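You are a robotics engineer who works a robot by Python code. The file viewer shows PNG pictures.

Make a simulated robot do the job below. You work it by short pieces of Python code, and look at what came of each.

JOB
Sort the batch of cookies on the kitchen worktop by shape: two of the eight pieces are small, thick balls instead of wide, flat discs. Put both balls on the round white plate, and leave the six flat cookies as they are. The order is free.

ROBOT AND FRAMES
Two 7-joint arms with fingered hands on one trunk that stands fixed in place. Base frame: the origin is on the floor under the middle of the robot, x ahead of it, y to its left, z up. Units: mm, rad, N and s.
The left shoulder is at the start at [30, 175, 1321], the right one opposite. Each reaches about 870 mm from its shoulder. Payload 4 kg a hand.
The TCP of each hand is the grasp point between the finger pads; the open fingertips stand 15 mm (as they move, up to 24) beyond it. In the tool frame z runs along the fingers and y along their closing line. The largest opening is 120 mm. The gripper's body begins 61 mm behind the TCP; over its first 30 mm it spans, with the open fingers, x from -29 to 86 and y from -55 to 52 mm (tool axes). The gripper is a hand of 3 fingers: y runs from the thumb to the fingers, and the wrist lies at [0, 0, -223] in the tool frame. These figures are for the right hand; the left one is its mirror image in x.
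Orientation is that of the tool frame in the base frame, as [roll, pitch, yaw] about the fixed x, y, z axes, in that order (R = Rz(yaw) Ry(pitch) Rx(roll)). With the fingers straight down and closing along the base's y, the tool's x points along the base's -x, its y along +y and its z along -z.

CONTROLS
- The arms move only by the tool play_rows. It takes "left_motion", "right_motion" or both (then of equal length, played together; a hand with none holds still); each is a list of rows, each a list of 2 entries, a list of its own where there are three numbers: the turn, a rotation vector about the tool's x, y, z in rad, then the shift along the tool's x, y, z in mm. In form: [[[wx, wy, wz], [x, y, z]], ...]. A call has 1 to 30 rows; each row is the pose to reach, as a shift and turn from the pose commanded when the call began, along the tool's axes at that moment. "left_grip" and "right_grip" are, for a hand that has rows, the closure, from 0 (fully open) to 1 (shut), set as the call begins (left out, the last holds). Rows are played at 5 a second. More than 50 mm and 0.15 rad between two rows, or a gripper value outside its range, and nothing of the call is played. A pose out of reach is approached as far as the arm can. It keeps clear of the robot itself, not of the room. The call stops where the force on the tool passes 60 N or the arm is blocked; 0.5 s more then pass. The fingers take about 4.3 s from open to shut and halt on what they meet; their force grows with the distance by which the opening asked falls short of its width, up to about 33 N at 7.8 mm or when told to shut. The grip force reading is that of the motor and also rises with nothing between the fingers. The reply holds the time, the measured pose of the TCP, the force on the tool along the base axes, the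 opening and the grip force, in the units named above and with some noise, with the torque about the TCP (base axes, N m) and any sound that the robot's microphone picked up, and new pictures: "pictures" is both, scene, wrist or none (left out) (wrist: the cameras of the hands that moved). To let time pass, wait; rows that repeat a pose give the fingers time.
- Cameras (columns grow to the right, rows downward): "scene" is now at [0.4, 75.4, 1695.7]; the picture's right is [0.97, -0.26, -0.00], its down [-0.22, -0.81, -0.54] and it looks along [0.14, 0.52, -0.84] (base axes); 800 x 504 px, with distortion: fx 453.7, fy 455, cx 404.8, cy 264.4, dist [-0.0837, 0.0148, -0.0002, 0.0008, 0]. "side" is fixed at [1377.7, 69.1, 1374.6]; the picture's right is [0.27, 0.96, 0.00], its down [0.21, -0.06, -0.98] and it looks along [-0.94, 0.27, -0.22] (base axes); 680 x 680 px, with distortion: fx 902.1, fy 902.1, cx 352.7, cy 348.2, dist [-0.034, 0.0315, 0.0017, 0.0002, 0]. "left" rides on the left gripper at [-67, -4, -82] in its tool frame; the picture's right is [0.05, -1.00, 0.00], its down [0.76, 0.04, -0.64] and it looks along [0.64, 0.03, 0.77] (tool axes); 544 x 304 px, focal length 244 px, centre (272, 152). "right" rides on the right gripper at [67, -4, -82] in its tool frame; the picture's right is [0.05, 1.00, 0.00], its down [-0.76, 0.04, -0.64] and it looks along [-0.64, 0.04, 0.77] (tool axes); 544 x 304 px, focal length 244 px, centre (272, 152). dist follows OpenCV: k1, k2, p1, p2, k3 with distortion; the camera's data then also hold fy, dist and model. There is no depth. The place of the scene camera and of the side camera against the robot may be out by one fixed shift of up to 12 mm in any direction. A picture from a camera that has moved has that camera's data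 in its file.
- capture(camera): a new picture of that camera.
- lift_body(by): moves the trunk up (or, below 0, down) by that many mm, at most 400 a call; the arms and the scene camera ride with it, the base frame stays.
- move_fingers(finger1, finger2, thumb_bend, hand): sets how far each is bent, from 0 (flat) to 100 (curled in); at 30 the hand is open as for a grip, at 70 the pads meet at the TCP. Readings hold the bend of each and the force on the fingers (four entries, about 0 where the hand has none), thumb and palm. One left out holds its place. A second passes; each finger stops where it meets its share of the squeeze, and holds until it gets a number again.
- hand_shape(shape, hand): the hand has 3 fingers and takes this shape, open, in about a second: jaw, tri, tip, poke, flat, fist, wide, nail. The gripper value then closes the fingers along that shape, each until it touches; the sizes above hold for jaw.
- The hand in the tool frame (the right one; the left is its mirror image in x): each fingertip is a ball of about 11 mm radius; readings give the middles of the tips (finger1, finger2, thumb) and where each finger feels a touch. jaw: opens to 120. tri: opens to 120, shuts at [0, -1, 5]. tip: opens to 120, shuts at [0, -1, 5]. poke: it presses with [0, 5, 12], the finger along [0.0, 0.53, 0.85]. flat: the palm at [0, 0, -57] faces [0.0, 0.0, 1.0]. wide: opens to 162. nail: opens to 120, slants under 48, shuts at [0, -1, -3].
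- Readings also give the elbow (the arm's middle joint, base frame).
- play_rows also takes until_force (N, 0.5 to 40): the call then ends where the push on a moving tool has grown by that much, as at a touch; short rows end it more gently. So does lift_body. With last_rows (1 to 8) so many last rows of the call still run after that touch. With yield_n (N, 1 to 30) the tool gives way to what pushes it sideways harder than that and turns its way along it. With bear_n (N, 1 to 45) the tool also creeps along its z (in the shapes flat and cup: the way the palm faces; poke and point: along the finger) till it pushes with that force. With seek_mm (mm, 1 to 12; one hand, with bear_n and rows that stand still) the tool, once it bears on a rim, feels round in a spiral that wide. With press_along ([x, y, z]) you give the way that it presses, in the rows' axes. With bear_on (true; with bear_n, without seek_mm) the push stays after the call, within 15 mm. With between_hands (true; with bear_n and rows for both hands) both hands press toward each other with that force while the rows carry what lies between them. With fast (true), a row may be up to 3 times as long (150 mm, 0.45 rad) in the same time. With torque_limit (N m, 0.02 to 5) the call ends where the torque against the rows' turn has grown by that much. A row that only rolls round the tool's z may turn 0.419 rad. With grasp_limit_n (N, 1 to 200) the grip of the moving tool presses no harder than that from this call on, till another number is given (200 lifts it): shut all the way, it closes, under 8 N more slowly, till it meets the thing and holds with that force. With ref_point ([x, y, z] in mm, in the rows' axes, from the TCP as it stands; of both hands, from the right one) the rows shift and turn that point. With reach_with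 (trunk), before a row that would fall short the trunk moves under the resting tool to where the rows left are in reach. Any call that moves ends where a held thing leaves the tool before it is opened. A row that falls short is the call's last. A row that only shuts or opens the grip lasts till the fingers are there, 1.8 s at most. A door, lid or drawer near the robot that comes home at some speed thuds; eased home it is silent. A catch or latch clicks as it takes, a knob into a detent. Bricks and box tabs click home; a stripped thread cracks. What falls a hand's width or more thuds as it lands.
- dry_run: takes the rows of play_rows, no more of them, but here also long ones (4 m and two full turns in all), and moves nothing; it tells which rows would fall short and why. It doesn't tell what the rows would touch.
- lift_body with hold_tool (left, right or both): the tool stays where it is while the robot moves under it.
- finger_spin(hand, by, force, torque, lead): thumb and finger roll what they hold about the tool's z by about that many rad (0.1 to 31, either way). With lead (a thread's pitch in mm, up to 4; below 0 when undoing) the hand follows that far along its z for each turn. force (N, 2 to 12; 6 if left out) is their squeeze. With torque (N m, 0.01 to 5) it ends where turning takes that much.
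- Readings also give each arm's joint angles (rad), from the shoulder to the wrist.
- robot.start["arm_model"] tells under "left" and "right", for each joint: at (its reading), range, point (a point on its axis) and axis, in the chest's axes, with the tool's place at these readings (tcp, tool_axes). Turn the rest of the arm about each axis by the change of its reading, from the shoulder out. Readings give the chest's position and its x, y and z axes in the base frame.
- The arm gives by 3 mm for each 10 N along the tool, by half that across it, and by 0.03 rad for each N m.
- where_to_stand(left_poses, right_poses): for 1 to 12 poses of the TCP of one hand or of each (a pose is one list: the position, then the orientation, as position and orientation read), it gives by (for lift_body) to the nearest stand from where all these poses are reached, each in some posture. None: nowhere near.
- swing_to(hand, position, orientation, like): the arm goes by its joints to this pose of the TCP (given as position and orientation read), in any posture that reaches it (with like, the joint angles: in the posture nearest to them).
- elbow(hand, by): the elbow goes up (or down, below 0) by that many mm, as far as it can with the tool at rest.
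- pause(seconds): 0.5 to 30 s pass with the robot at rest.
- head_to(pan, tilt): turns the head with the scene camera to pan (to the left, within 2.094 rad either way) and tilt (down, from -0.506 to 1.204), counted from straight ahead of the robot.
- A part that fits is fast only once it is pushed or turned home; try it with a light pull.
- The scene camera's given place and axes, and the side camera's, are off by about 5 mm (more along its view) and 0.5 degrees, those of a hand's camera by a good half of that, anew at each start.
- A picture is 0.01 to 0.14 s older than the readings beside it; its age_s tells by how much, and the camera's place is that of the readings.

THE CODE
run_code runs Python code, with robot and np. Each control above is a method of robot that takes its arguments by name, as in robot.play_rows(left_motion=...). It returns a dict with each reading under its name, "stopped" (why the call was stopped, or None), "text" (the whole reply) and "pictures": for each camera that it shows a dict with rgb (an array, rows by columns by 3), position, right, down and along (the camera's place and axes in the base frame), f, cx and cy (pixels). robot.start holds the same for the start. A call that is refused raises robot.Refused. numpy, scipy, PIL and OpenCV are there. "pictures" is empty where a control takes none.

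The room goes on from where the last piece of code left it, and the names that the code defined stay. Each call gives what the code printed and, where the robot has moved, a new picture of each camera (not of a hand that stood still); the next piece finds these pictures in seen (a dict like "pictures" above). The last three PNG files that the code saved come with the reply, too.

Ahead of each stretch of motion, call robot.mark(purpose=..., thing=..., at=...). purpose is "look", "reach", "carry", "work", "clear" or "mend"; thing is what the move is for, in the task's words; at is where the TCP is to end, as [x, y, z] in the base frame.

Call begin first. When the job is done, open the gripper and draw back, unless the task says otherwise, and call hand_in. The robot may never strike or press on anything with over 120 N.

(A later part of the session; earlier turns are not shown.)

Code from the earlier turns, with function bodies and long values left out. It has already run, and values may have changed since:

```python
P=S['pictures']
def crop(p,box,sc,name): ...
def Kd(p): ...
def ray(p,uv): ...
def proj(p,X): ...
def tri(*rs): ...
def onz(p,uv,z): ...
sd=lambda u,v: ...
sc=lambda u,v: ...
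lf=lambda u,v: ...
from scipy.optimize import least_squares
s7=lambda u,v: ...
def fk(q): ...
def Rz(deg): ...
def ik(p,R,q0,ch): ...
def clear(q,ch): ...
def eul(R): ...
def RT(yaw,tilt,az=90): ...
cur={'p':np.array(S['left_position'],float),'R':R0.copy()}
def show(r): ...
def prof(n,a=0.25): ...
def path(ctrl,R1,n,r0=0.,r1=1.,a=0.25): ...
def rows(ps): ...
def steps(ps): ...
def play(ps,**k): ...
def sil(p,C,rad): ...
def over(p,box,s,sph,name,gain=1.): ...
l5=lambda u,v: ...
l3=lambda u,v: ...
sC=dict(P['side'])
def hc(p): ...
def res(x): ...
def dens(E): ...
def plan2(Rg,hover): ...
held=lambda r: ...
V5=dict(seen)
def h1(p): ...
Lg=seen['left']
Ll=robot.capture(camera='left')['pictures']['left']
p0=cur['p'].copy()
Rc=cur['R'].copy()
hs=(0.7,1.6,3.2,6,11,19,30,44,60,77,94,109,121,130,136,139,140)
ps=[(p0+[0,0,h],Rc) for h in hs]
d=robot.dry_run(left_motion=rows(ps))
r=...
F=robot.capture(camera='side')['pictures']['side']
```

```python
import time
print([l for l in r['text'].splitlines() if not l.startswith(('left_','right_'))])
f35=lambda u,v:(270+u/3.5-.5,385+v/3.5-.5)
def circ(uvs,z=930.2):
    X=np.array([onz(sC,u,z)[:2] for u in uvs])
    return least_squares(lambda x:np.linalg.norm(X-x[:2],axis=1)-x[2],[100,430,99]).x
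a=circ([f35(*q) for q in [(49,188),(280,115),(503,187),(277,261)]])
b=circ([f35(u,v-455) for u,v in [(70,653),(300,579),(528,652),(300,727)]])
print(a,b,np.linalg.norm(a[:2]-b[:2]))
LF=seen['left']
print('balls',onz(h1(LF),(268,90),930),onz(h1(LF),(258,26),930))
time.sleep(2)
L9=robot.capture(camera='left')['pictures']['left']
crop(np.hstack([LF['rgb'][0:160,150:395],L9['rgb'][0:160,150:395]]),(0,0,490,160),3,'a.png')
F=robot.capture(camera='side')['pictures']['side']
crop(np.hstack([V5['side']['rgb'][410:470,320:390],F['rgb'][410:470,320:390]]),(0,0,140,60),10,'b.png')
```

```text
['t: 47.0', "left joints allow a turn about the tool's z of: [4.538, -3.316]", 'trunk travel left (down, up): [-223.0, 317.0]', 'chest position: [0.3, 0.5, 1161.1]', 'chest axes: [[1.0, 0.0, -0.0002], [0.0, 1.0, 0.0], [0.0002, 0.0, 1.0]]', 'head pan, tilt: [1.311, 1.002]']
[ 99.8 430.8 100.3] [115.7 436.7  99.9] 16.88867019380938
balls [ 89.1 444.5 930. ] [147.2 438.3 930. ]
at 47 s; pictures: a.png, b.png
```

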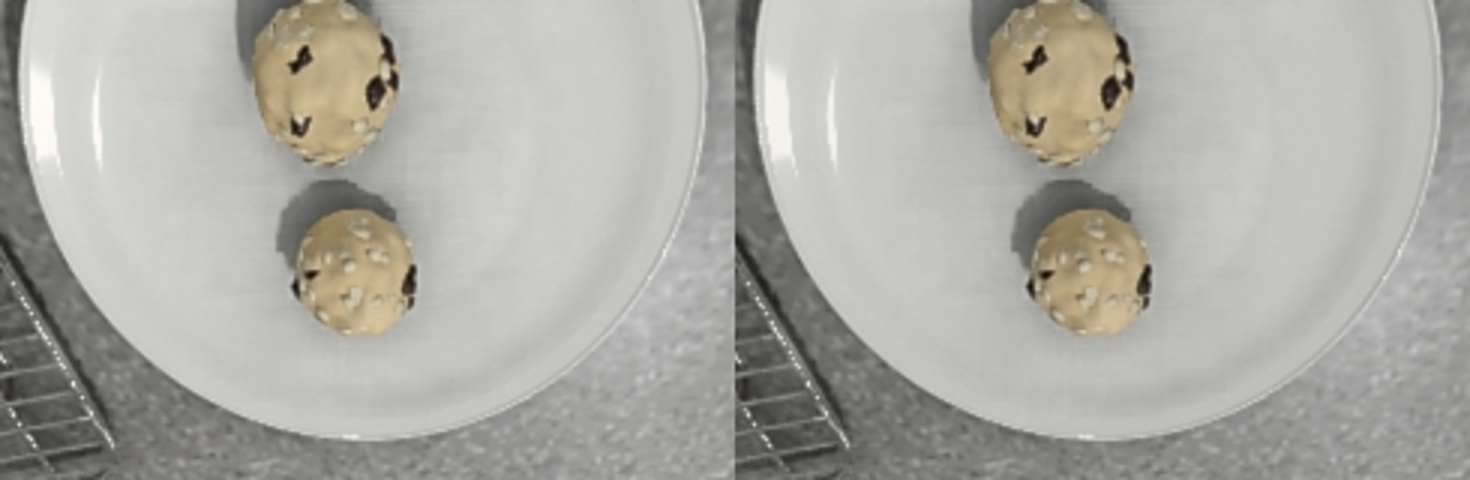

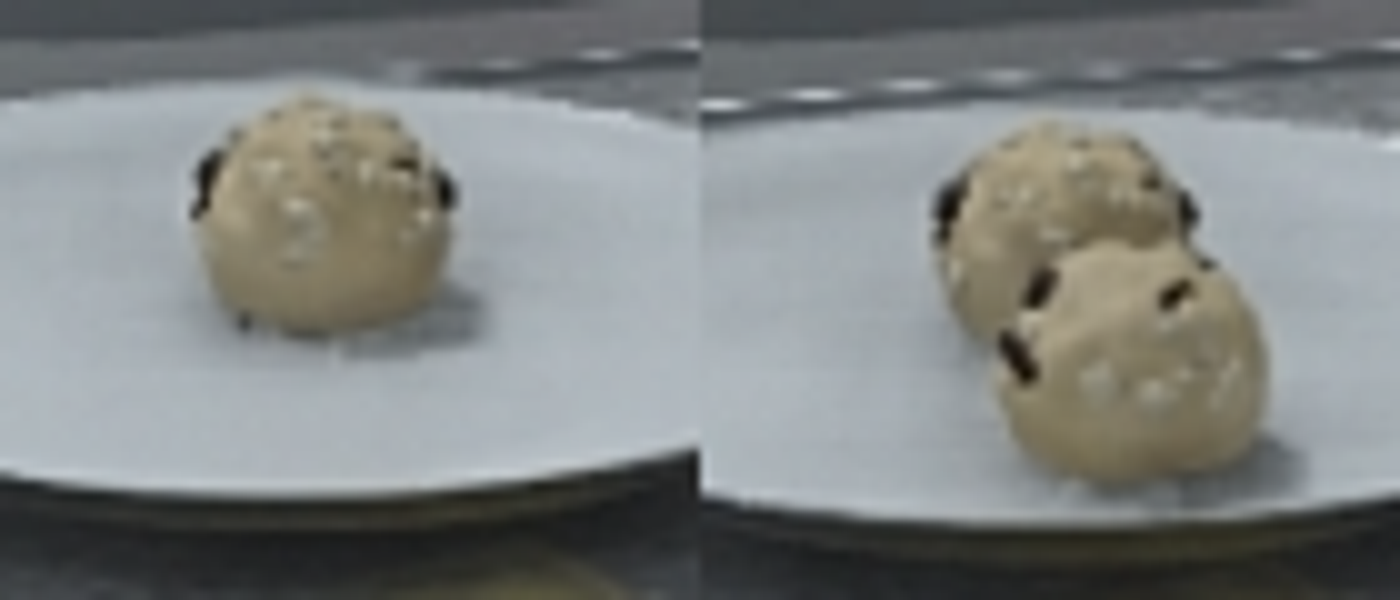

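Request:
hand_in()

```text
Handed in.
```

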